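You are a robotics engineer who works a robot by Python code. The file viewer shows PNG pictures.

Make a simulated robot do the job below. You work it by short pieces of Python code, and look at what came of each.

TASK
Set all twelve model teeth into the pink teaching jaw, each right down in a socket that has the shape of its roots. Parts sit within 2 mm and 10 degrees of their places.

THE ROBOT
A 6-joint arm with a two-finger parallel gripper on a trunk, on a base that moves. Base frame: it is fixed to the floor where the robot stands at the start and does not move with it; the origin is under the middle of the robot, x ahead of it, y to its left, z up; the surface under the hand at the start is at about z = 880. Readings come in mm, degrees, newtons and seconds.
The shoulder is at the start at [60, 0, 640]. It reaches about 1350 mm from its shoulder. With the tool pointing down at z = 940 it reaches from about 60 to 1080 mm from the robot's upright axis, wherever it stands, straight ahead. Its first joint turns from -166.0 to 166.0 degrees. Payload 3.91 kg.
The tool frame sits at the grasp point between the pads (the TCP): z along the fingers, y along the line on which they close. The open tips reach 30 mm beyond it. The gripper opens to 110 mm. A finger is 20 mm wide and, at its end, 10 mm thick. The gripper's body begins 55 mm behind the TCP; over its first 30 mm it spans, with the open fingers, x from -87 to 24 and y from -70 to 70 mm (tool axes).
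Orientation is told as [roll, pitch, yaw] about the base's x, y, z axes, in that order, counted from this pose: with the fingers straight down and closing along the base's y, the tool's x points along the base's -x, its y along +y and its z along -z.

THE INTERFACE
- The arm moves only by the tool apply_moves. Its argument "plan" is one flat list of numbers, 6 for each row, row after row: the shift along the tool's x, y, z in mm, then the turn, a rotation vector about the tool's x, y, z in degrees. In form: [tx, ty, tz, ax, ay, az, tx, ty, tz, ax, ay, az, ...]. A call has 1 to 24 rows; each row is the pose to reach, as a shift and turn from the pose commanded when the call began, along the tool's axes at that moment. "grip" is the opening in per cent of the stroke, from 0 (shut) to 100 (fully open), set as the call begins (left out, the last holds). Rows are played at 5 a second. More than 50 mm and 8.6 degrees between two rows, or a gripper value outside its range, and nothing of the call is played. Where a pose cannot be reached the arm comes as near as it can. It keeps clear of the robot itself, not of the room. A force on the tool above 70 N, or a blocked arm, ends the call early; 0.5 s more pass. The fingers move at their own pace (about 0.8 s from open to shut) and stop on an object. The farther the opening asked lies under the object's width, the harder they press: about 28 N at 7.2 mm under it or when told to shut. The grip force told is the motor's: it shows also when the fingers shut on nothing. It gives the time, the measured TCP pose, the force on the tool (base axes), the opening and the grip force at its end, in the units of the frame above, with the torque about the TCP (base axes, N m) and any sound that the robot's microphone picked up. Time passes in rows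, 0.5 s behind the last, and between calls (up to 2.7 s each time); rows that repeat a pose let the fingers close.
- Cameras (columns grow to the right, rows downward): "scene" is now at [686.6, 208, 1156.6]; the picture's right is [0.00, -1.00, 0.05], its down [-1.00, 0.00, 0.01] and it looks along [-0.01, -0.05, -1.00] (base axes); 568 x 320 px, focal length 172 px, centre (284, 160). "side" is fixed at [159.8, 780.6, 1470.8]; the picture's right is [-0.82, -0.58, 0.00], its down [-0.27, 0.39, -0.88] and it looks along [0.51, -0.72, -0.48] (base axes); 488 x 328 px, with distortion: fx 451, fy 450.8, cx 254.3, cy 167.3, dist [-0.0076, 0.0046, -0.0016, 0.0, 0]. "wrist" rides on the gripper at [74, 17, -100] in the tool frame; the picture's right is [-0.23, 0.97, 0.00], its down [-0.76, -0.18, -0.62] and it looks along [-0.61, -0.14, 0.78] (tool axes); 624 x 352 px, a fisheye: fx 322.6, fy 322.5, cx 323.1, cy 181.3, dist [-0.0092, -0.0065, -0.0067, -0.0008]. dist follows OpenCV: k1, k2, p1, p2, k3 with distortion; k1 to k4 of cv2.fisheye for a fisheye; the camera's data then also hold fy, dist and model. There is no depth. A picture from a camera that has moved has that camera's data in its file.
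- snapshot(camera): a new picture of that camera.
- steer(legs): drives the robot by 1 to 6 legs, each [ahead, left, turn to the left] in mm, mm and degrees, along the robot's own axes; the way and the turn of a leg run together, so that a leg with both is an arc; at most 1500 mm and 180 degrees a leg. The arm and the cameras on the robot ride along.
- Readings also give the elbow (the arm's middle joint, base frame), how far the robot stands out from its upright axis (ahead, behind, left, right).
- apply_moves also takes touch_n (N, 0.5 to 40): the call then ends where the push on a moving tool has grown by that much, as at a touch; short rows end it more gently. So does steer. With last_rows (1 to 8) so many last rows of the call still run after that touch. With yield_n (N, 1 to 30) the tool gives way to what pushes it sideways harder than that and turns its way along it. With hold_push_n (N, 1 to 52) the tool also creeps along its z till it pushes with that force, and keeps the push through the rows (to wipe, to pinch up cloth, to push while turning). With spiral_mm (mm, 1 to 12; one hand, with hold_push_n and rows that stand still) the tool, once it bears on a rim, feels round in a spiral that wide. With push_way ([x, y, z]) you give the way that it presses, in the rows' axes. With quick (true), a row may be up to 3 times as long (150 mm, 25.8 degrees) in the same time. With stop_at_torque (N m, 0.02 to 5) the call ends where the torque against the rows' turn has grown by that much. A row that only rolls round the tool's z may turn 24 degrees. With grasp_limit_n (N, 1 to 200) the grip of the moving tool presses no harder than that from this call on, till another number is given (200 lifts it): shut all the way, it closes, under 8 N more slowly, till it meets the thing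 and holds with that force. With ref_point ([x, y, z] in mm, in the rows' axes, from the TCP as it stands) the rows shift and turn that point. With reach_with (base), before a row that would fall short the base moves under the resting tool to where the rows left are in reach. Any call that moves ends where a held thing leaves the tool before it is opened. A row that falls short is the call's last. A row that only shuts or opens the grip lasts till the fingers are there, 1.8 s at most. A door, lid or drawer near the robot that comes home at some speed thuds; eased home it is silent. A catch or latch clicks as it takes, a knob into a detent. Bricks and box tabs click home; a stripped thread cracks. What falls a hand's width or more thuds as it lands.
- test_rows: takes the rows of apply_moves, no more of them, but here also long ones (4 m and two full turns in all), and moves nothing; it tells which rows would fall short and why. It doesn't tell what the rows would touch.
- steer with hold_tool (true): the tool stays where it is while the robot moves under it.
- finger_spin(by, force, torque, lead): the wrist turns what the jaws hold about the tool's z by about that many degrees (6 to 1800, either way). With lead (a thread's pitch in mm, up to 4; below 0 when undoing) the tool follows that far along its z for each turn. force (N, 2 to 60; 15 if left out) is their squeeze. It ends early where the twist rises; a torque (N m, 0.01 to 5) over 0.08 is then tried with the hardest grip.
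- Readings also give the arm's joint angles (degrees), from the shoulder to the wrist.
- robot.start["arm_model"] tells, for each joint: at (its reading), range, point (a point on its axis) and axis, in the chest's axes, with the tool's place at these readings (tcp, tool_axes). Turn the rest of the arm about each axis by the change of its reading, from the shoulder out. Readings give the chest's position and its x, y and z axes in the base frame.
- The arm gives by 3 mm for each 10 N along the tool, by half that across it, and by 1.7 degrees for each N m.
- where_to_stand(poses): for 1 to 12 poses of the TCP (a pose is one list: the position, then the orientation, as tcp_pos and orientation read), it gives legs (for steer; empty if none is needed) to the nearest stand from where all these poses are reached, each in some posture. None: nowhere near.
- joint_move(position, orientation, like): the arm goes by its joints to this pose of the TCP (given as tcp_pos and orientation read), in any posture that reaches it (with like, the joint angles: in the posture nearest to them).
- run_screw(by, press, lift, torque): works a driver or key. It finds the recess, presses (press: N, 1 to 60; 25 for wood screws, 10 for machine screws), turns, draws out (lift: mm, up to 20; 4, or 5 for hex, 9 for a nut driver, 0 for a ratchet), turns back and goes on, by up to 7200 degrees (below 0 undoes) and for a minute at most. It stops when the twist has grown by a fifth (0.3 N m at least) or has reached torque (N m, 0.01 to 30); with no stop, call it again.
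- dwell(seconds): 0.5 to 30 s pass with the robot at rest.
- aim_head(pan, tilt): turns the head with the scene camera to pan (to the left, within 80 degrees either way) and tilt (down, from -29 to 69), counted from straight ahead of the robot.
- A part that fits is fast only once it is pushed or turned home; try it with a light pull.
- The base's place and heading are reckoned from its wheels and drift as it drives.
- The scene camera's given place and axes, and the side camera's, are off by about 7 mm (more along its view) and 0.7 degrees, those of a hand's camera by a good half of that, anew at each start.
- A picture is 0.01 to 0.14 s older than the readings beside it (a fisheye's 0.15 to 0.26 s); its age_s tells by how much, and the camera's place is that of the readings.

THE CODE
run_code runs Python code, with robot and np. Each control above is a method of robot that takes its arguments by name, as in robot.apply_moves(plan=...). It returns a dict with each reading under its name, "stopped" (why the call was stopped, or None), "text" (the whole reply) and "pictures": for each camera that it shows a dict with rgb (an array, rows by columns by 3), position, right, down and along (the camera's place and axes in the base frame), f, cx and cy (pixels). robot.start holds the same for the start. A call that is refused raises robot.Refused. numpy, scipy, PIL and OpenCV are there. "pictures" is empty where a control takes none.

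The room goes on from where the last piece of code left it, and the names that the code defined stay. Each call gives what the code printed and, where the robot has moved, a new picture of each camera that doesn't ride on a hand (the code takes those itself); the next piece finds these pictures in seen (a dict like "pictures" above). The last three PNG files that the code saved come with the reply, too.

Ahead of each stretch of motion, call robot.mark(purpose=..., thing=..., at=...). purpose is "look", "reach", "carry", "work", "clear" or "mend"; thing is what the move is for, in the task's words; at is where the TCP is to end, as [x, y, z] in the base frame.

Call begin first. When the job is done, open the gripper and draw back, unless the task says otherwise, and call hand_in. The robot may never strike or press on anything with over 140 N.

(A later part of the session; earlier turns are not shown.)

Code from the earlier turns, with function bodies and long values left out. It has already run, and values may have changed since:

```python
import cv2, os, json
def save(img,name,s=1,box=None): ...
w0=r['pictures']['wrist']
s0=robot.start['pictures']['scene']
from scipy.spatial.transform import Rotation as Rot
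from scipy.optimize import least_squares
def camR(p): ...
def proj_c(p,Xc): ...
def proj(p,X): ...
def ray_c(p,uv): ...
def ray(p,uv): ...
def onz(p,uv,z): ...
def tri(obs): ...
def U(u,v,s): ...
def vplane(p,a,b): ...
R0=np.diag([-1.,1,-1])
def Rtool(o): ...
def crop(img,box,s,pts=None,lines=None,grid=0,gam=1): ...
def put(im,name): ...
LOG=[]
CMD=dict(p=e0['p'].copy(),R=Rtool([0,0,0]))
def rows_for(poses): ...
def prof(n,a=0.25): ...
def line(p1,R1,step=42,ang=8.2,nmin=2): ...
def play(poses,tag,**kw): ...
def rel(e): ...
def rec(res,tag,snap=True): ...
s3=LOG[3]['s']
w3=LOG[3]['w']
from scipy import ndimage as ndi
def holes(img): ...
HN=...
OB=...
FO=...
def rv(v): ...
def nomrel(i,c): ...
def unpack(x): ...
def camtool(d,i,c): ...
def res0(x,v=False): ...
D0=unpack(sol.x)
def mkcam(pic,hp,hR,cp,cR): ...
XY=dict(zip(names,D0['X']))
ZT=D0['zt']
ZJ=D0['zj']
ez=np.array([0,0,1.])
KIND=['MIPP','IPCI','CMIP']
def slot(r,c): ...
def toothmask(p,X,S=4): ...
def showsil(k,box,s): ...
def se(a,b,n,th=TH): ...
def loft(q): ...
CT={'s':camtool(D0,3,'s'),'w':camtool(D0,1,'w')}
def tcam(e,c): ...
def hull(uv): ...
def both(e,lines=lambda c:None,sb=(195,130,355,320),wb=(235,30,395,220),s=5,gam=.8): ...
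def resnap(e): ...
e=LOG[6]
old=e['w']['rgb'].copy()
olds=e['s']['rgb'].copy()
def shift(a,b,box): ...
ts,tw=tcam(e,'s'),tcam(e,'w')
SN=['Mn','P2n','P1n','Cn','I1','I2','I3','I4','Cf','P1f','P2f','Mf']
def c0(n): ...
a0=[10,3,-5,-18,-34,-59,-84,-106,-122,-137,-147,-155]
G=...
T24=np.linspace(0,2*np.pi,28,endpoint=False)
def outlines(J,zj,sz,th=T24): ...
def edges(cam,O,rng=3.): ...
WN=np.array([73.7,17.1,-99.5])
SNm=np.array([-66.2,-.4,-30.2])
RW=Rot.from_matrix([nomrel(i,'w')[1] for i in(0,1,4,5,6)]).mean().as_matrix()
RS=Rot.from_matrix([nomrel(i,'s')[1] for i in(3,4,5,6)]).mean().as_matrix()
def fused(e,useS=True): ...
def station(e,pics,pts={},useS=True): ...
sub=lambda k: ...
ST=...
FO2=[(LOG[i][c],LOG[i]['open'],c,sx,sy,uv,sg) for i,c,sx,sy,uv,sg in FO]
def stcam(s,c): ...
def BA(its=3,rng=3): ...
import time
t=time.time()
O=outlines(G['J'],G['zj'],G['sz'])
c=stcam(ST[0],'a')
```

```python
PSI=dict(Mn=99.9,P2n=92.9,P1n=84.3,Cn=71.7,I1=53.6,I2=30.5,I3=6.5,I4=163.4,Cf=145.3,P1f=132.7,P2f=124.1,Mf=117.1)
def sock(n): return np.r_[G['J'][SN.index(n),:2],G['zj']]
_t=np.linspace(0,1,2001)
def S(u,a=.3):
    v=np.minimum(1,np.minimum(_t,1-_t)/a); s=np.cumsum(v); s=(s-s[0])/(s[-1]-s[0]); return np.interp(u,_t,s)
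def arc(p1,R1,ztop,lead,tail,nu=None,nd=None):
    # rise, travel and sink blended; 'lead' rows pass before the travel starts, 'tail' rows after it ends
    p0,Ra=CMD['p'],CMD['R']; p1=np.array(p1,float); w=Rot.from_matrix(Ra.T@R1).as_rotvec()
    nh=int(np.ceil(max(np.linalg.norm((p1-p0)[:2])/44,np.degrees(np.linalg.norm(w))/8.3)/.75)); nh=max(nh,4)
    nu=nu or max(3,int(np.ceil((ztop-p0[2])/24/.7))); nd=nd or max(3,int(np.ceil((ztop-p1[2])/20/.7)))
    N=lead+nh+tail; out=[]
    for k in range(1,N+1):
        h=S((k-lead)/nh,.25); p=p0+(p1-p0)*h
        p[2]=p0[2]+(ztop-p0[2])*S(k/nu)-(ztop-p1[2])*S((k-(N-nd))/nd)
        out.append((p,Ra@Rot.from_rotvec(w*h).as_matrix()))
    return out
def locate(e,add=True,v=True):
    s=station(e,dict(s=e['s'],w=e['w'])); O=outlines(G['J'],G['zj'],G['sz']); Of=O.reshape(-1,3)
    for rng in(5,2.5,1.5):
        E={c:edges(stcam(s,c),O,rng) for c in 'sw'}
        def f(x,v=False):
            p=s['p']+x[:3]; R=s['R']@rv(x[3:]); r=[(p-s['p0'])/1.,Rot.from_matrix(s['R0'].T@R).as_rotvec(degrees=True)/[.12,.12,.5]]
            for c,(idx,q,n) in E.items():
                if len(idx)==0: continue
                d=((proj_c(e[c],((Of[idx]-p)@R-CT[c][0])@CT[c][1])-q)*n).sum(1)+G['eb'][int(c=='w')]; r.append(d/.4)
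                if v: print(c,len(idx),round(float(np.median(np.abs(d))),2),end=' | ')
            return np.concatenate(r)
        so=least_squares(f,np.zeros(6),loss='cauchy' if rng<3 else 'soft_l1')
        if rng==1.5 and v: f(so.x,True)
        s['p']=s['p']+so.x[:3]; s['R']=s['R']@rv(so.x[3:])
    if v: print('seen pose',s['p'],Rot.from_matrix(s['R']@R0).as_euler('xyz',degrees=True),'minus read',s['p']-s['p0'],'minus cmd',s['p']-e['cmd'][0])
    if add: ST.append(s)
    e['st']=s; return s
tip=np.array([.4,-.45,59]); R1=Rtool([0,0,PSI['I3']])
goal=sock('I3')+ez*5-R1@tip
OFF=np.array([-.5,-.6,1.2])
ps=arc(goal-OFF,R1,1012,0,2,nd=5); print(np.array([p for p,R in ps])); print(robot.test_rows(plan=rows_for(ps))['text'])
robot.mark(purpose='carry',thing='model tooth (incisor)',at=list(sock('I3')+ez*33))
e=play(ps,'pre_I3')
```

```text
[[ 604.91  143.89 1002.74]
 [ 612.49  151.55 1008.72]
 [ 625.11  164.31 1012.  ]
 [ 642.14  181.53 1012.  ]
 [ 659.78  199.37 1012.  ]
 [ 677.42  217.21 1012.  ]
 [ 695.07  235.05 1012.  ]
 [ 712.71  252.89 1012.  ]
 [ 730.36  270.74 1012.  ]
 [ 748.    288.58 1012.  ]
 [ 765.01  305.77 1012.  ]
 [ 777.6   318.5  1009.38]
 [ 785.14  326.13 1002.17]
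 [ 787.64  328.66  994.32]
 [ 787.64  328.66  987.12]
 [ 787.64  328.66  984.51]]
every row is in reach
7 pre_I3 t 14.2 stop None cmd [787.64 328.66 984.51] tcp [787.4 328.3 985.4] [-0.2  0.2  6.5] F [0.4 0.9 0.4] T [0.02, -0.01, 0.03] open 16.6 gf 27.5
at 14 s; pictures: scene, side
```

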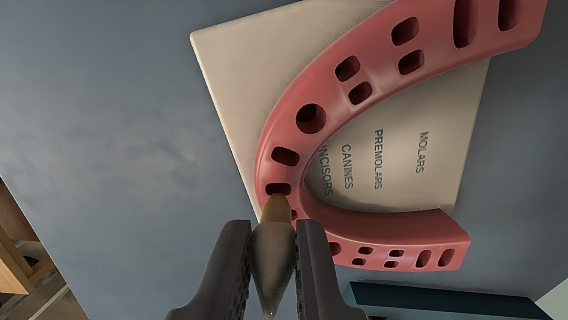

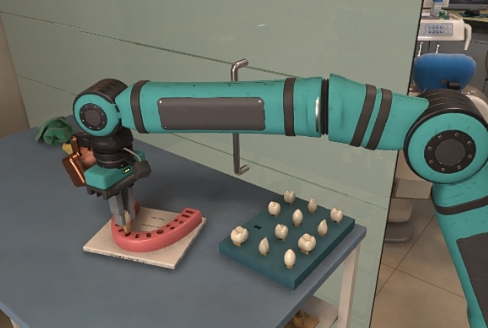

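```python
locate(e,False); resnap(e); s=locate(e); BA(2,2)
def show(e,name,n=None):
    s=e['st']; O=outlines(G['J'],G['zj'],G['sz'])
    put(both(e,lambda c:[proj(stcam(s,c),np.r_[o,o[:1]]) for o in O]),name)
show(e,'a.png'); save(e['w']['rgb'],'b.png',2)
print('socket in tool',s['R'].T@(sock('I3')-s['p']))
print('tip',tri([(tcam(e,'s'),(277.3,190.4)),(tcam(e,'w'),(317.2,100.6))]))
```

```text
s 269 0.31 | w 264 0.18 | seen pose [786.11 328.79 984.52] [-0.55  0.09  6.41] minus read [-0.75  0.48 -1.13] minus cmd [-1.53  0.13  0.01]
s 267 0.31 | w 261 0.18 | seen pose [786.13 328.79 984.51] [-0.55  0.1   6.41] minus read [-0.73  0.47 -1.14] minus cmd [-1.51  0.13 -0.  ]
start a 486 0.09 | start w 336 0.13 | aim2 a 280 0.09 | aim2 s 54 0.11 | aim2 w 144 0.15 | lift1 s 47 0.08 | lift1 w 146 0.12 | pre_I3 s 328 0.11 | pre_I3 w 264 0.11 | 
start [ 578.01  213.29 1125.09] [ 0.65  0.3  -0.27] [-0.11  0.05 -0.  ]
aim2 [ 598.86  142.34 1006.21] [-0.27 -0.58  0.39] [ 0.21  0.06 88.6 ]
lift1 [ 602.09  139.71 1001.51] [-0.07  0.22  0.74] [ 0.02  0.31 87.67]
pre_I3 [786.54 328.37 984.78] [-0.32  0.06 -0.86] [-0.29  0.16  6.48]
{'zj': np.float64(922.0039203188965), 'sz': array([ 7.78,  4.86,  3.11,  7.61,  4.07,  5.42,  3.07,  6.18, 10.12,  4.68,  3.1 ,  8.21]), 'pts': {'A': array([635.62, 229.48]), 'B': array([455.07, 237.81]), 'C': array([624.72, -10.27]), 'h1': array([593.66, 145.92]), 'h2': array([609.45, 145.14]), 'h3': array([608.91, 135.28]), 'h4': array([593.03, 136.21])}, 'zt': np.float64(903.9508933702291), 'fg': array([ 9.73, 30.07,  0.98]), 'eb': array([-0.33, -0.45])}
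{'Mn': array([737.92, 206.96,   9.92]), 'P2n': array([734.5 , 236.92,   2.57]), 'P1n': array([735.01, 261.09,  -5.79]), 'Cn': array([740.08, 285.38, -17.99]), 'I1': array([750.74, 306.27, -36.99]), 'I2': array([766.68, 320.58, -59.78]), 'I3': array([786.96, 327.29, -83.2 ]), 'I4': array([ 808.24,  325.23, -106.22]), 'Cf': array([ 829.25,  314.96, -122.  ]), 'P1f': array([ 847.77,  298.52, -137.44]), 'P2f': array([ 862.64,  279.51, -145.89]), 'Mf': array([ 877.96,  253.53, -153.2 ])}
{'s': array([-57.81,  -5.14, -21.73]), 'w': array([  72.19,   19.81, -100.32]), 'a': array([-104.54,  -10.68,  -20.36])}
socket in tool [-0.47 -0.81 62.78]
tip (array([ 0.36, -0.52, 62.64]), [array([-0., -0.]), array([-0.,  0.])])
at 14 s; pictures: a.png, b.png
```

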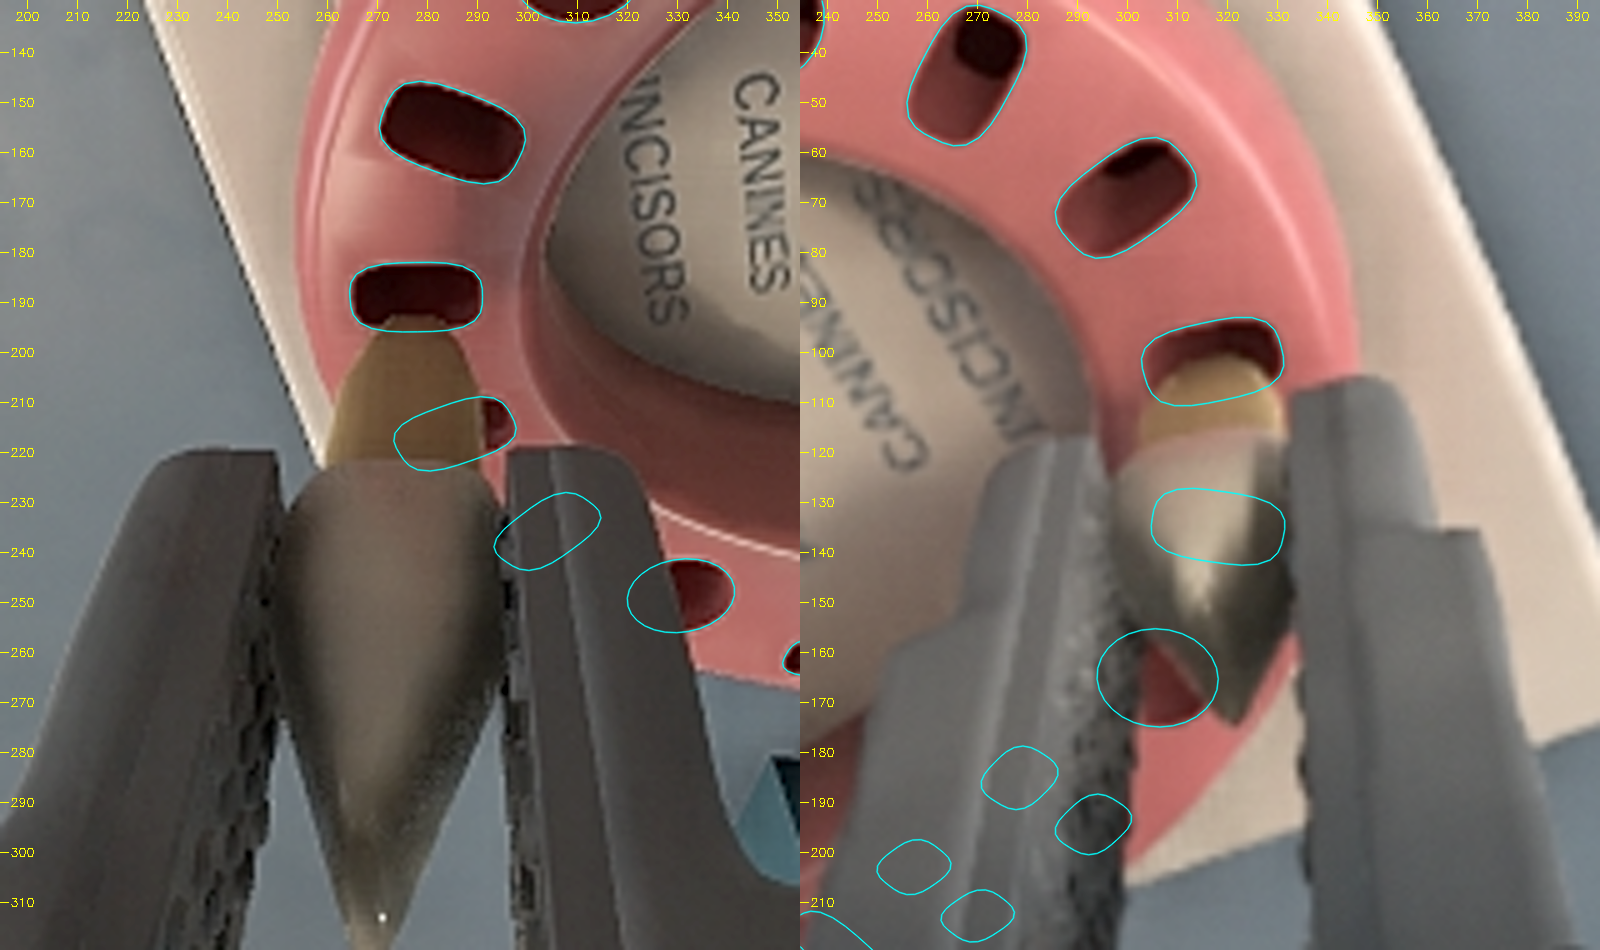

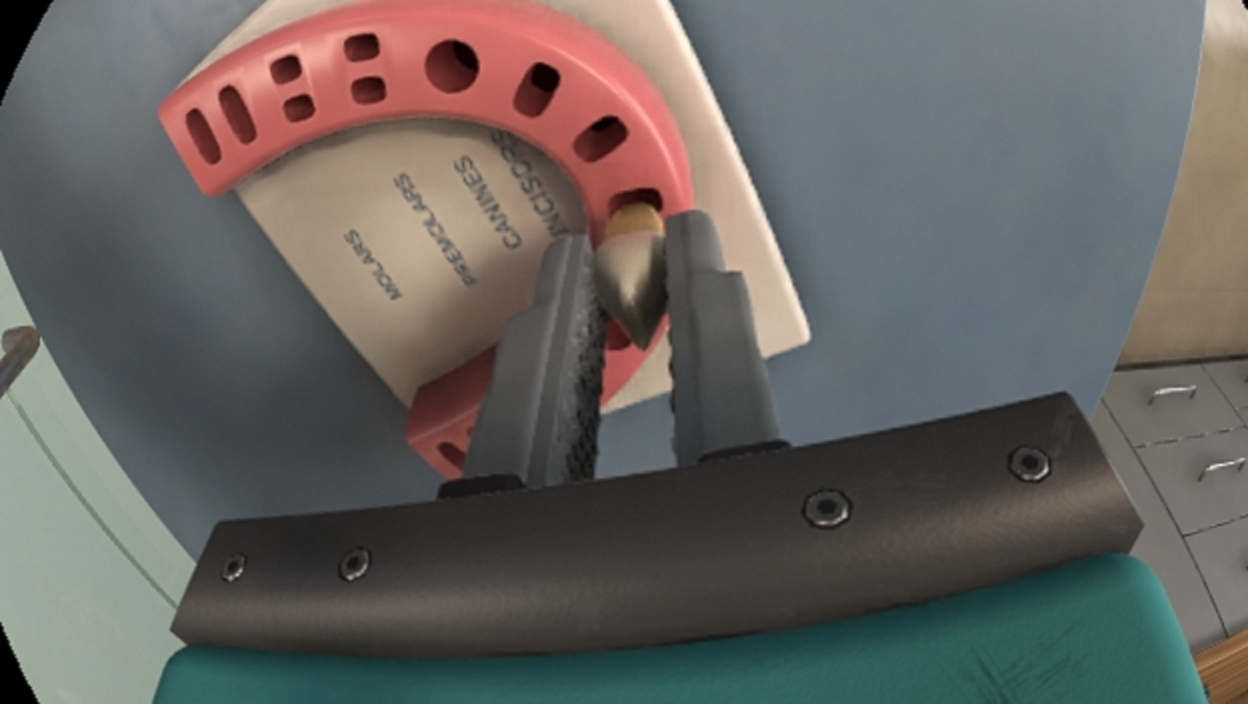

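```python
for q in LOG[3:]:
    print(q['tag'],q['res']['head pan, tilt']); rel(q)
pa,Ra=nomrel(2,'s'); pb,Rb=nomrel(3,'s'); pc,Rc=nomrel(1,'s')
A=np.vstack([np.eye(3)-Ra@Rb.T,np.eye(3)-Rc@Rb.T]); b=np.r_[pa-Ra@Rb.T@pb,pc-Rc@Rb.T@pb]
print('pivot',np.linalg.lstsq(A[:,[0,2]],b,rcond=None)[0])
put(np.vstack([np.hstack([crop(q['s']['rgb'],(235,208,310,230),10,grid=5,gam=.7),crop(q['w']['rgb'],(280,100,355,122),10,grid=5,gam=.7)]) for q in LOG[5:]]),'a.png')
```

```text
aim2 [0.0, 25.1]
aim2 w in tool [ 74.0008  16.9979 -98.7705] s in tool [-65.3286  -0.466  -29.8009] s in w [ 14.9707  66.4902 140.8168] [  2.2064 -88.002  141.808 ] [ 580.6   69.8 1105. ] [ 601.1  208.7 1036. ]
at1 [0.0, 25.1]
at1 w in tool [ 73.7128  18.2055 -98.4473] s in tool [-66.5802   0.4268 -29.6498] s in w [ 14.4815  66.7575 141.6511] [  2.244  -88.1425 141.8763] [ 580.5   67.6 1041.8] [604.  206.7 972.3]
grip1 [0.0, 25.1]
grip1 w in tool [ 73.8771  18.0057 -98.4182] s in tool [-66.5284   0.4266 -29.766 ] s in w [ 14.6115  66.7666 141.6495] [  2.2452 -88.1419 141.8757] [ 580.6   68.1 1041.7] [603.9 207.2 972.1]
lift1 [0.0, 25.1]
lift1 w in tool [  73.7413   16.2001 -100.1437] s in tool [-66.5377  -1.1782 -30.9468] s in w [ 14.9761  66.6393 141.7863] [  2.1496 -88.0125 141.8439] [ 582.3   66.9 1100.8] [ 605.4  206.  1030.9]
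pre_I3 [0.0, 25.1]
pre_I3 w in tool [  74.4226   17.3494 -100.202 ] s in tool [-65.3915  -0.3213 -30.2275] s in w [ 14.8495  66.0209 142.0471] [  2.3    -87.9392 141.7896] [ 711.8  337.5 1085.8] [ 852.5  335.5 1015.4]
pivot [ -84.58 -129.27]
at 14 s; pictures: a.png
```

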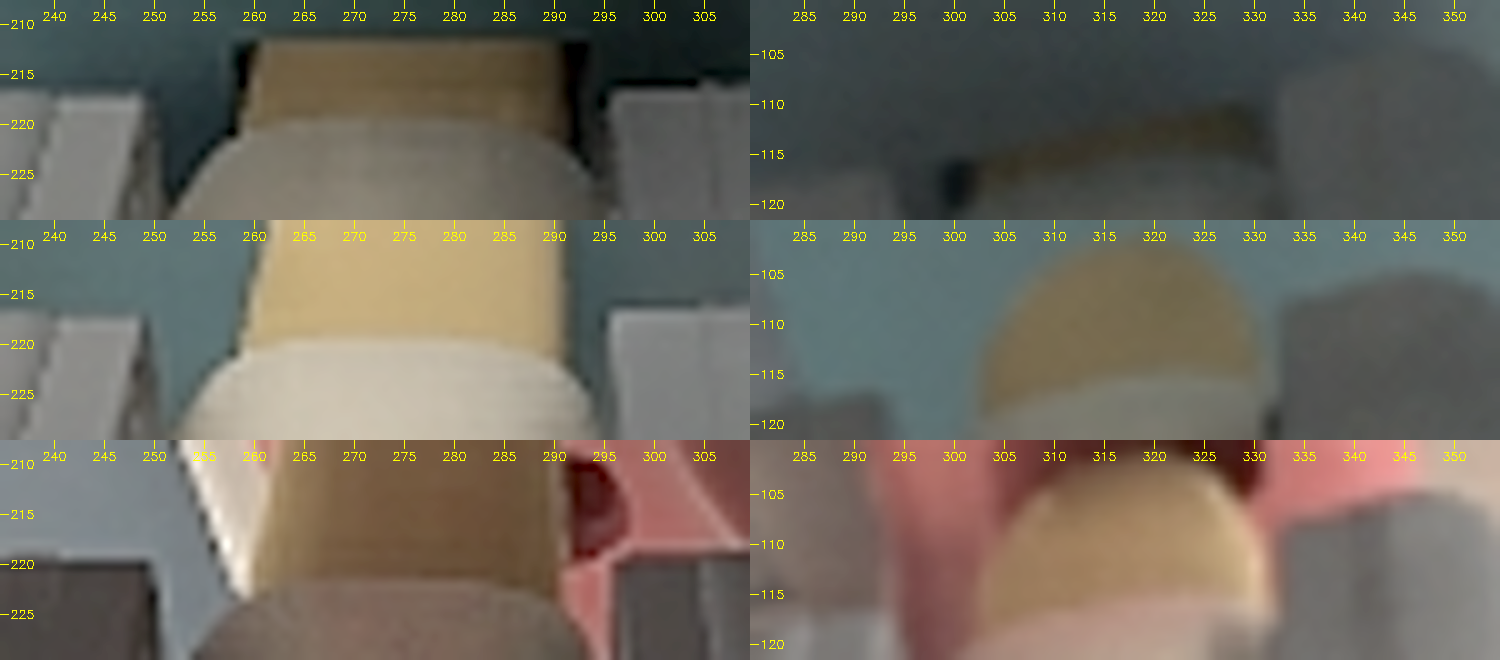

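```python
PIV=np.array([-84.6,0,-129.3])
def headed(ct,h):
    Q=rv([h[1],h[0],0]); return PIV+Q@(ct[0]-PIV),Q@ct[1]
def padrows(pic,op):
    out=[]; img=pic['rgb'].astype(np.float32)
    for sy in(-1,1):
        X=np.array([-G['fg'][0],sy*(op/2+G['fg'][2]+1.7),G['fg'][1]]); u,v=proj_c(pic,(X-CT['s'][0])@CT['s'][1])[0]
        rows=np.arange(213,223,.25); P=np.array([[ndi.map_coordinates(img[...,ch],[rows,np.full(len(rows),u+du)],order=1) for du in(-1.5,0,1.5)] for ch in range(3)]).mean(1)
        g=np.linalg.norm(ndi.gaussian_filter1d(P,2.5,axis=1,order=1),axis=0); k=g[8:-8].argmax()+8
        den=g[k-1]-2*g[k]+g[k+1]
        if den<0 and g[k]>2 and 8<k<len(g)-9: out.append((sy,rows[k]+.125*(g[k-1]-g[k+1])/den))
    return out
_station=station
def station(e,pics,pts={},useS=True):
    s=_station(e,pics,pts,useS); s['hd']={c:np.zeros(2) for c in 'sa'}; s['op']=e['open']; s['pr']=padrows(pics['s'],e['open']) if 's' in pics else []; return s
for s,i in zip(ST,(0,3,6,7)):
    s['hd']={c:np.zeros(2) for c in 'sa'}; s['op']=LOG[i]['open']; s['pr']=padrows(s['pics']['s'],s['op']) if 's' in s['pics'] else []; print(s['pr'])
def cts(ct,hd): return dict(w=ct['w'],s=headed(ct['s'],hd['s']),a=headed(ct['a'],hd['a']))
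def stcam(s,c): return mkcam(s['pics'][c],s['p'],s['R'],*cts(CT,s['hd'])[c])
def toolcam(s,c): return mkcam(s['pics'][c],np.zeros(3),np.eye(3),*cts(CT,s['hd'])[c])
def padres(s,cs,fg):
    return [(proj_c(s['pics']['s'],(np.array([-fg[0],sy*(s['op']/2+fg[2]+1.7),fg[1]])-cs[0])@cs[1])[0,1]-v)/.25 for sy,v in s['pr']]
def BA(its=2,rng=2,verbose=True):
    pn=list(G['pts'])
    for it in range(its):
        E=[(i,c,edges(stcam(s,c),outlines(G['J'],G['zj'],G['sz']),rng if it==0 else 1.5)) for i,s in enumerate(ST) for c in s['pics']]
        E=[(i,c,free(q,ST[i].get('done',[]))) for i,c,q in E]
        def un(x):
            ct={c:(CT[c][0]+x[6*k:6*k+3],CT[c][1]@rv(x[6*k+3:6*k+6])) for k,c in enumerate('wsa')}
            g=dict(J=G['J']+x[18:54].reshape(12,3),zj=G['zj']+x[54],sz=G['sz']+x[55:67],zt=G['zt']+x[67],fg=G['fg']+x[68:71],pts={n:G['pts'][n]+x[73+2*k:75+2*k] for k,n in enumerate(pn)},eb=x[71:73])
            y=x[73+2*len(pn):].reshape(-1,10); st=[(s['p']+q[:3],s['R']@rv(q[3:6]),dict(s=s['hd']['s']+q[6:8],a=s['hd']['a']+q[8:10])) for q,s in zip(y,ST)]
            return ct,g,st
        pa,Ra=nomrel(1,'s')
        def f(x,v=False):
            ct,g,st=un(x); O=outlines(g['J'],g['zj'],g['sz']).reshape(-1,3); C=[cts(ct,h) for p,R,h in st]
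            r=[(ct['w'][0]-WN)/3.5,Rot.from_matrix(RW.T@ct['w'][1]).as_rotvec(degrees=True)/.4,(g['fg']-[9.7,30,0])/.5,x[[18+3*3+2,18+8*3+2]],g['eb']/.3]
            r+=[(Ra.T@(ct['a'][0]-pa)-RS.T@(ct['s'][0]-SNm))/1.,(Rot.from_matrix(Ra.T@ct['a'][1]).as_rotvec(degrees=True)-Rot.from_matrix(RS.T@ct['s'][1]).as_rotvec(degrees=True))/.15]
            for s,(p,R,h),cc in zip(ST,st,C):
                r+=[(p-s['p0'])/.6,Rot.from_matrix(s['R0'].T@R).as_rotvec(degrees=True)/.15,h['s']/.25,h['a']/.25,padres(s,cc['s'],g['fg'])]
                for c,ob in s['pts'].items():
                    X=np.array([np.r_[g['pts'][n],g['zt']] for n in ob]); r.append((proj_c(s['pics'][c],((X-p)@R-cc[c][0])@cc[c][1])-np.array(list(ob.values()))).ravel()/.25)
            for i,c,(idx,q,n) in E:
                if len(idx)==0: continue
                p,R,h=st[i]; d=((proj_c(ST[i]['pics'][c],((O[idx]-p)@R-C[i][c][0])@C[i][c][1])-q)*n).sum(1)+g['eb'][int(c=='w')]
                r.append(d/np.sqrt(1+(d/.5)**2)**.5/.4)
                if v: print(ST[i]['tag'],c,len(idx),round(float(np.median(np.abs(d))),2),end=' | ')
            for pic,op,c,sx,sy,uv,sg in FO2:
                X=np.array([sx*g['fg'][0],sy*(op/2+g['fg'][2]),g['fg'][1]]); r.append((proj_c(pic,(X-C[1][c][0])@C[1][c][1])[0]-uv)/sg)
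            return np.concatenate(r)
        so=least_squares(f,np.zeros(73+2*len(pn)+10*len(ST)),max_nfev=8)
        if it==its-1 and verbose: f(so.x,True); print()
        ct,g,st=un(so.x); CT.update(ct); G.update(g)
        for s,q in zip(ST,st): s['p'],s['R'],s['hd']=q
    if verbose:
        for s in ST: print(s['tag'],s['p'],s['p']-s['p0'],Rot.from_matrix(s['R']@R0).as_euler('xyz',degrees=True),s['hd'])
        print({k:v for k,v in G.items() if k!='J'}); print({n:j for n,j in zip(SN,G['J'])}); print({c:CT[c][0] for c in CT})
OWN=np.repeat([n for n in SN for k in range(2 if n[0] in 'PM' else 1)],len(T24)); DONE=[]
def free(E,done):
    idx,q,n=E; k=~np.isin(OWN[idx],list(done)+['-']); return idx[k],q[k],n[k]
def locate(e,add=True,v=True):
    s=station(e,dict(s=e['s'],w=e['w'])); O=outlines(G['J'],G['zj'],G['sz']); Of=O.reshape(-1,3); s['done']=list(DONE)
    for rng in(0,5,2.5,1.5):
        E={c:free(edges(stcam(s,c),O,rng),DONE) for c in 'sw'} if rng else {}
        def f(x,v=False):
            p=s['p']+x[:3]; R=s['R']@rv(x[3:6]); h=s['hd']['s']+x[6:]; cc=dict(w=CT['w'],s=headed(CT['s'],h))
            r=[(p-s['p0'])/1.,Rot.from_matrix(s['R0'].T@R).as_rotvec(degrees=True)/[.15,.15,.5],h/.3,padres(s,cc['s'],G['fg'])]
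            for c,(idx,q,n) in E.items():
                if len(idx)==0: continue
                d=((proj_c(e[c],((Of[idx]-p)@R-cc[c][0])@cc[c][1])-q)*n).sum(1)+G['eb'][int(c=='w')]; r.append(d/.4)
                if v: print(c,len(idx),round(float(np.median(np.abs(d))),2),end=' | ')
            return np.concatenate(r)
        so=least_squares(f,np.zeros(8),loss='cauchy' if 0<rng<3 else 'soft_l1')
        if rng==1.5 and v: f(so.x,True)
        s['p']=s['p']+so.x[:3]; s['R']=s['R']@rv(so.x[3:6]); s['hd']['s']=s['hd']['s']+so.x[6:]
    if v: print('seen pose',s['p'],Rot.from_matrix(s['R']@R0).as_euler('xyz',degrees=True),'minus read',s['p']-s['p0'],'minus cmd',s['p']-e['cmd'][0],'head',s['hd']['s'])
    if add: ST.append(s)
    e['st']=s; return s
BA(); s=ST[-1]
print('socket in tool',s['R'].T@(sock('I3')-s['p']))
print('tip',tri([(toolcam(ST[2],'s'),(277.3,190.4)),(toolcam(ST[2],'w'),(317.2,100.6))]),tri([(toolcam(s,'s'),(277.6,192.3)),(toolcam(s,'w'),(317.2,100.6))]))
```

```text
[]
[(-1, np.float64(216.45953157544136)), (1, np.float64(217.43775214627385))]
[(-1, np.float64(216.52964405715466)), (1, np.float64(217.36196824908257))]
[(-1, np.float64(218.67352572083473)), (1, np.float64(219.4612368233502))]
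start a 487 0.08 | start w 336 0.13 | aim2 a 280 0.09 | aim2 s 53 0.1 | aim2 w 143 0.1 | lift1 s 46 0.09 | lift1 w 146 0.1 | pre_I3 s 328 0.1 | pre_I3 w 263 0.1 | 
start [ 577.61  213.24 1125.41] [0.25 0.25 0.05] [-0.05  0.02 -0.01] {'s': array([0., 0.]), 'a': array([-0.16,  0.02])}
aim2 [ 599.03  142.33 1005.89] [-0.1  -0.6   0.08] [ 0.23 -0.02 88.58] {'s': array([0.16, 0.02]), 'a': array([-0.03, -0.01])}
lift1 [ 602.32  139.82 1001.02] [0.17 0.33 0.26] [-0.03  0.3  87.65] {'s': array([0.16, 0.01]), 'a': array([0., 0.])}
pre_I3 [786.55 328.33 985.26] [-0.31  0.01 -0.39] [-0.2   0.26  6.5 ] {'s': array([-0.12,  0.01]), 'a': array([ 0., -0.])}
{'zj': np.float64(921.6970704051431), 'sz': array([ 7.79,  4.87,  3.1 ,  7.62,  4.08,  5.43,  3.06,  6.19, 10.13,  4.67,  3.11,  8.21]), 'pts': {'A': array([635.73, 229.23]), 'B': array([456.01, 237.57]), 'C': array([624.83, -10.78]), 'h1': array([594.05, 145.96]), 'h2': array([609.78, 145.16]), 'h3': array([609.24, 135.34]), 'h4': array([593.41, 136.28])}, 'zt': np.float64(903.8621959089555), 'fg': array([ 9.67, 30.  ,  0.89]), 'eb': array([-0.33, -0.45])}
{'Mn': array([738.05, 206.72,   9.91]), 'P2n': array([734.65, 236.72,   2.5 ]), 'P1n': array([735.17, 260.92,  -5.8 ]), 'Cn': array([740.26, 285.25, -18.  ]), 'I1': array([750.97, 306.18, -36.96]), 'I2': array([766.95, 320.52, -59.79]), 'I3': array([787.29, 327.27, -83.2 ]), 'I4': array([ 808.64,  325.28, -106.25]), 'Cf': array([ 829.72,  314.97, -122.  ]), 'P1f': array([ 848.34,  298.51, -137.64]), 'P2f': array([ 863.27,  279.43, -145.88]), 'Mf': array([ 878.54,  253.38, -153.16])}
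{'s': array([-58.1 ,  -5.08, -21.46]), 'w': array([ 71.87,  19.89, -99.94]), 'a': array([-104.33,  -10.43,  -20.06])}
socket in tool [-0.92 -0.91 63.57]
tip (array([ 0.4 , -0.53, 62.39]), [array([-0., -0.]), array([-0.,  0.])]) (array([ 0.45, -0.61, 62.29]), [array([-0.2, -0. ]), array([-0.2,  0. ])])
at 14 s; pictures: none, as the robot has not moved
```

```python
def insert(e,n,root,depth,touch=5):
    s=e['st']; d=sock(n)-(s['p']+s['R']@np.array(root)); d[2]=0
    dz=s['p'][2]-(G['zj']+depth); p0=CMD['p'].copy(); off=s['p0']-p0
    zs=np.r_[1,3.5,np.linspace(7.5,dz-4.5,5),dz-2,dz-.7,dz]
    ps=[(p0+d*min(1,(k+1)/1.6)-ez*z,CMD['R']) for k,z in enumerate(zs)]
    print('correction',d,'down',dz)
    q=play(ps,'in_'+n,touch_n=touch)
    print([l for l in q['res']['text'].split('\n') if l.split(':')[0] not in('clock','tcp_pos','orientation','contact_force','torque','opening','grip_force','joint angles','elbow','robot x, y, heading','stands out','chest position','chest axes','head pan, tilt')])
    print('sunk by',s['p0'][2]-fused(q)[0][2])
    if q['res']['stopped']: print('STOPPED; commanded pose to be re-estimated',fused(q)[0]-off)
    return q
q=insert(e,'I3',[.4,-.3,45],32.3)
resnap(q); s=locate(q,False); show(q,'a.png'); print('socket in tool',s['R'].T@(sock('I3')-s['p']))
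```

```text
correction [ 1.3  -0.53  0.  ] down 31.265703895344473
8 in_I3 t 16.6 stop None cmd [788.94 328.12 953.24] tcp [788.4 326.7 955.1] [-0.2  0.2  6.5] F [-0.6  1.8 -0.3] T [0.04, 0.02, -0.03] open 16.6 gf 28.4
["joints allow a turn about the tool's z of: [150.0, -190.0]"]
sunk by 30.64123569401295
s 180 0.12 | w 244 0.13 | seen pose [788.08 327.31 954.85] [-0.27  0.31  6.46] minus read [-0.07  0.33 -0.15] minus cmd [-0.86 -0.82  1.61] head [-0.13 -0.14]
socket in tool [ 0.6   0.21 33.16]
at 17 s; pictures: scene, side, a.png
```

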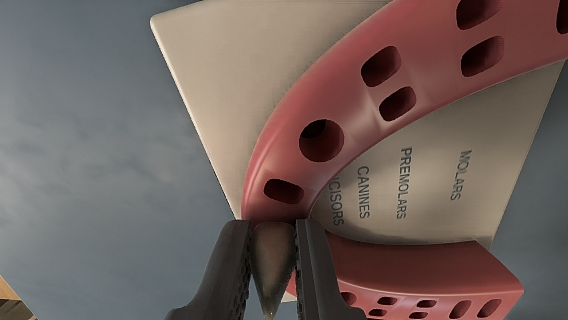

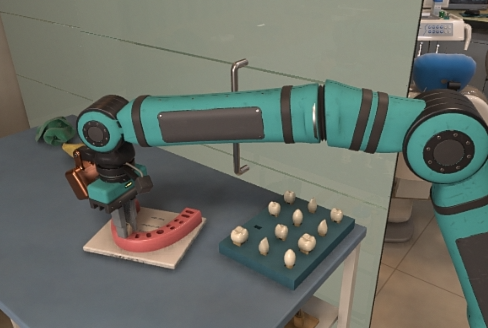

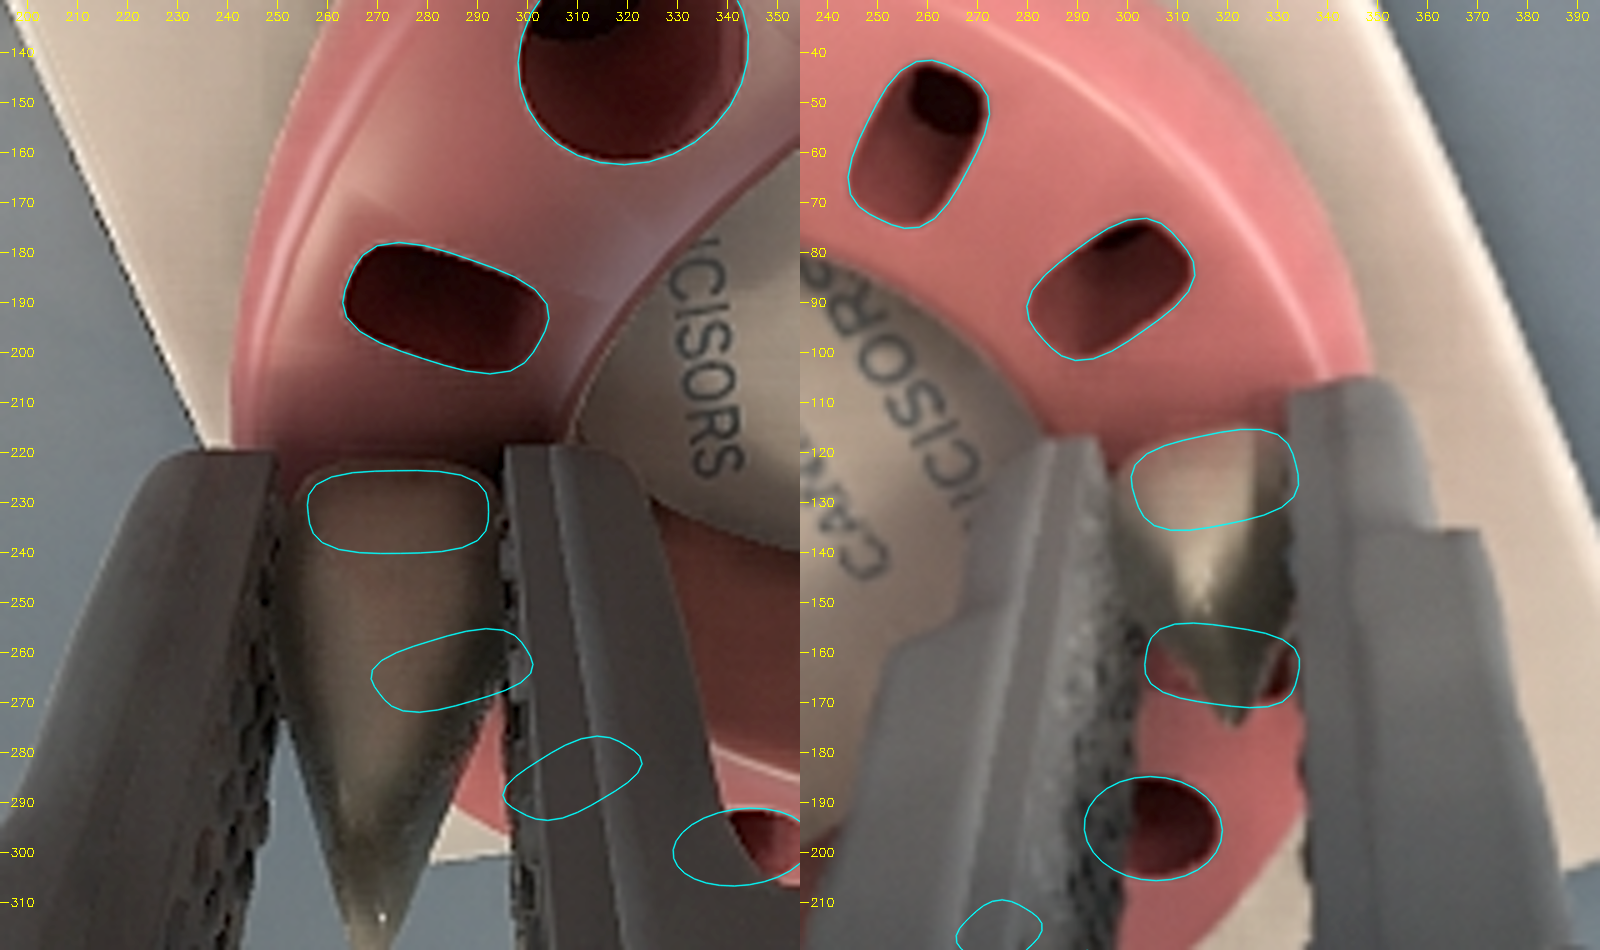

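```python
robot.mark(purpose='work',thing='model tooth (incisor), press home',at=list(sock('I3')+ez*32))
p0=CMD['p'].copy()
q=play([(p0+[0,.2,-1.2],CMD['R']),(p0+[0,.3,-2],CMD['R'])],'press_I3'); print(q['res']['text'])
resnap(q); s=locate(q,False); put(both(q),'a.png'); print('socket in tool',s['R'].T@(sock('I3')-s['p']))
```

```text
9 press_I3 t 17.0 stop None cmd [788.94 328.42 951.24] tcp [788.2 326.9 953.6] [-0.2  0.2  6.5] F [1.5 1.2 2.6] T [0.09, -0.03, 0.02] open 16.6 gf 28.2
clock: 17.0
tcp_pos: [788.2, 326.9, 953.6]
orientation: [-0.2, 0.2, 6.5]
contact_force: [1.5, 1.2, 2.6]
torque: [0.09, -0.03, 0.02]
opening: 16.6
grip_force: 28.2
joint angles: [-24.2, 19.9, 0.0, 76.9, -0.1, 83.2, 17.7]
elbow: [285.9, 101.7, 1182.9]
joints allow a turn about the tool's z of: [150.0, -190.0]
robot x, y, heading: [-0.5, -0.8, -0.3]
stands out: [905.0, 305.0, 387.0, 305.0]
chest position: [62.4, 1.0, 638.4]
chest axes: [[1.0, 0.0, -0.0042], [0.0, 1.0, -0.0016], [0.0042, 0.0016, 1.0]]
head pan, tilt: [0.0, 25.1]
s 175 0.1 | w 248 0.1 | seen pose [788.   327.42 954.25] [-0.21  0.28  6.48] minus read [-0.03  0.52 -0.19] minus cmd [-0.95 -1.    3.01] head [-0.13 -0.07]
socket in tool [ 0.56  0.05 32.55]
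at 17 s; pictures: scene, side, a.png
```

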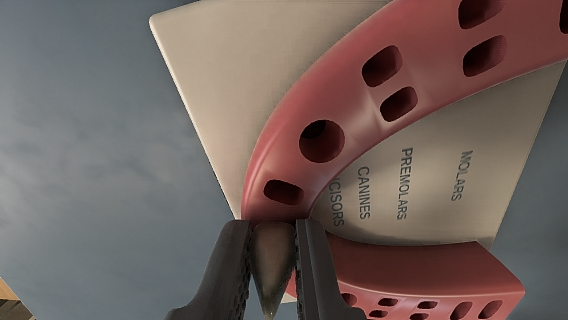

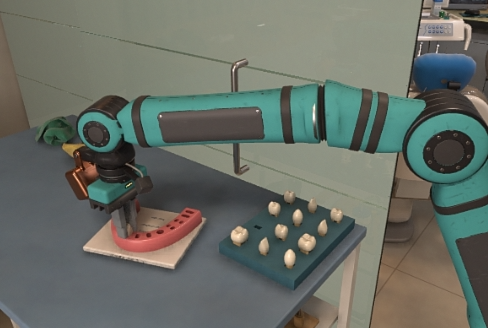

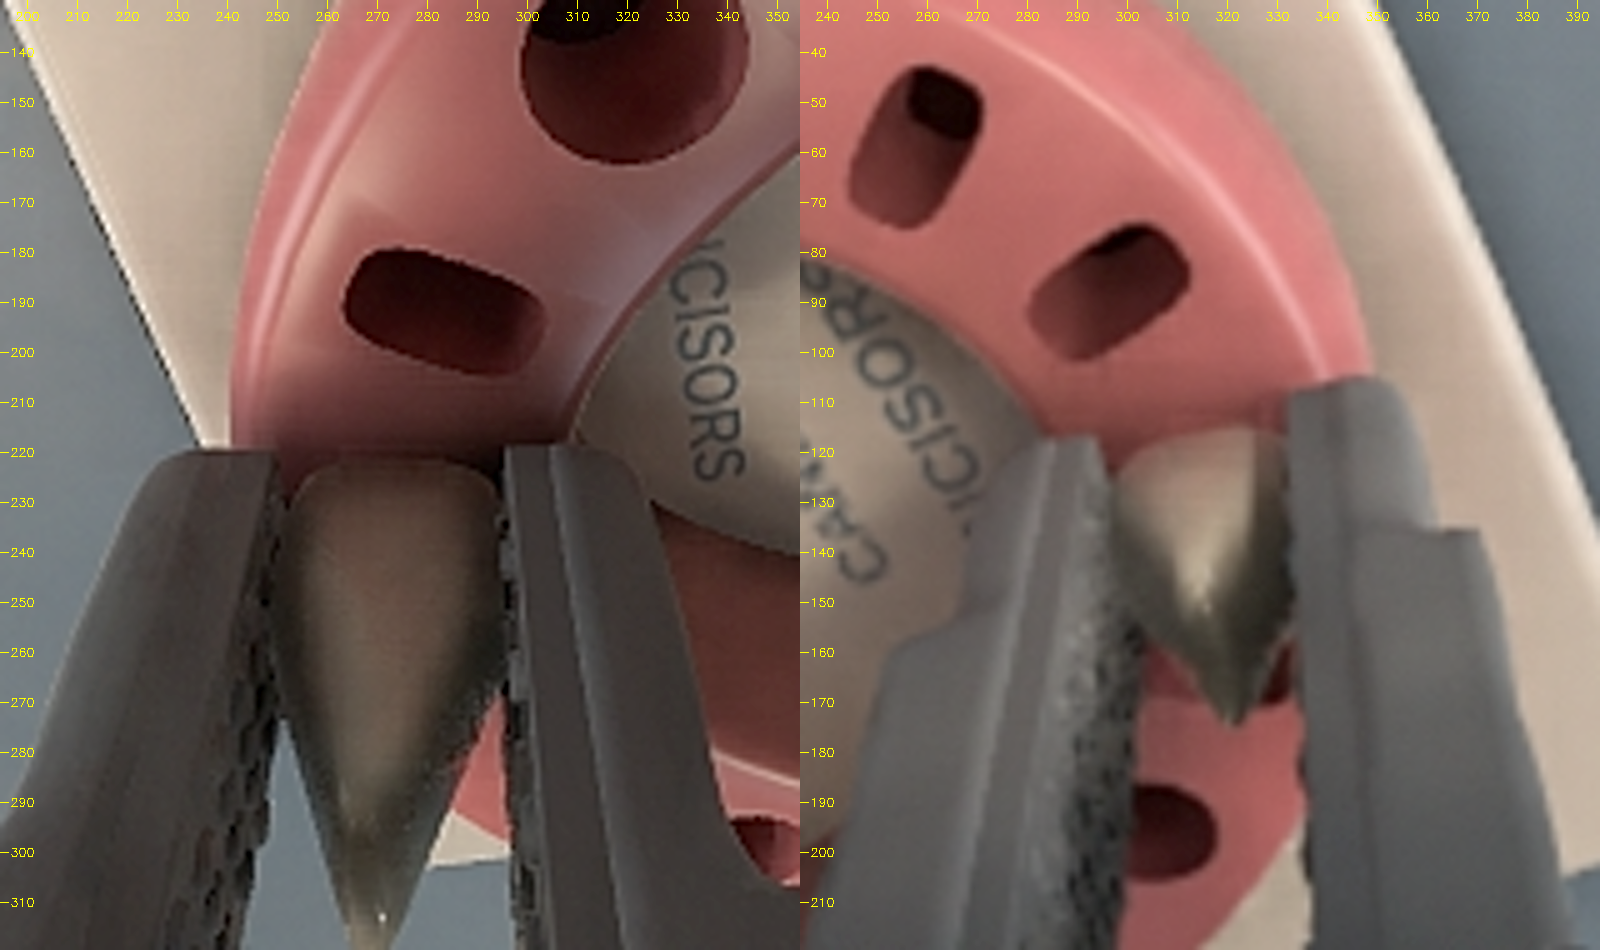

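```python
DONE.append('I3'); q['st']['done']=list(DONE); ST.append(q['st'])
ta=np.radians(-2.6); ex=np.array([np.cos(ta),np.sin(ta),0]); ey=np.array([-np.sin(ta),np.cos(ta),0])
def slot(r,c): return np.array([601.62,140.69,903.9])-ex*60*r-ey*60*(c-1)
RT=Rtool([0,0,87.4]); NAME=dict(I='incisor',C='canine',P='premolar',M='molar'); OPEN=dict(I=29,C=31,P=35,M=40)
OFFT=np.array([-.3,-.3,1.3])
def release(kind,nxt=None):
    robot.mark(purpose='clear',thing='model tooth (%s)'%NAME[kind],at=list(LOG[-1]['p']))
    return play([(CMD['p'],CMD['R'])],'open',grip=OPEN[kind])
def reach(r_,c_):
    kind=KIND[r_][c_]; goal=slot(r_,c_)+ez*39.3
    ps=arc(goal-OFFT,RT,1003,3,3,nu=5,nd=5)
    t=robot.test_rows(plan=rows_for(ps))['text']; assert 'every row is in reach' in t,t
    robot.mark(purpose='reach',thing='model tooth (%s)'%NAME[kind],at=list(goal))
    e=play(ps,'at_%d%d'%(r_,c_),grip=OPEN[kind]); resnap(e); e['slot']=(r_,c_); return e
HOLE=dict(I=(7.87,4.87),C=(7.65,7.65),P=(10.3,5.45),M=(10.15,12.9))
def rect(r_,c_):
    a,b=HOLE[KIND[r_][c_]]; return np.array([slot(r_,c_)+ex*a*i+ey*b*j for i,j in((1,1),(1,-1),(-1,-1),(-1,1),(1,1))])
def showtray(e,name):
    s=e.get('st') or locate(e,False,False)
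    print('slot in tool',s['R'].T@(slot(*e['slot'])-s['p']),'pose minus cmd',s['p']-e['cmd'][0],'read minus cmd',s['p0']-e['cmd'][0])
    put(both(e,lambda c:[proj(stcam(s,c),rect(*e['slot']))],sb=(215,190,335,320),wb=(260,70,380,200),s=6),name)
o=release('I'); put(both(o),'b.png')
assert o['open']>28
ps=arc(slot(1,0)+ez*39.3-OFFT,RT,1003,3,3,nu=5,nd=5); print(np.array([p for p,R in ps]))
e=reach(1,0); showtray(e,'a.png')
```

```text
10 open t 17.7 stop None cmd [788.94 328.42 951.24] tcp [788.3 326.3 953. ] [-0.2  0.2  6.5] F [0.5 0.8 0.7] T [-0.01, 0.01, -0.04] open 32.5 gf 0.0
[[ 788.94  328.42  956.18]
 [ 788.94  328.42  969.75]
 [ 788.94  328.42  984.53]
 [ 785.06  326.44  998.08]
 [ 773.48  320.52 1003.  ]
 [ 754.18  310.67 1003.  ]
 [ 729.37  297.99 1003.  ]
 [ 704.32  285.19 1003.  ]
 [ 679.27  272.39 1003.  ]
 [ 654.22  259.6  1003.  ]
 [ 629.17  246.8  1003.  ]
 [ 604.12  234.   1003.  ]
 [ 579.31  221.33 1003.  ]
 [ 560.07  211.5  1003.  ]
 [ 548.53  205.61  997.17]
 [ 544.7   203.65  981.16]
 [ 544.7   203.65  963.7 ]
 [ 544.7   203.65  947.7 ]
 [ 544.7   203.65  941.9 ]]
11 at_10 t 22.9 stop None cmd [544.7  203.65 941.9 ] tcp [544.  202.  942.7] [ 0.   0.1 87.4] F [-0.2  0.2  0. ] T [0.01, -0.04, -0.03] open 32.5 gf 0.1
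slot in tool [-1.58 -0.8  38.67] pose minus cmd [-1.18 -1.8   0.67] read minus cmd [-0.88 -1.21  0.83]
at 23 s; pictures: scene, side, b.png, a.png
```

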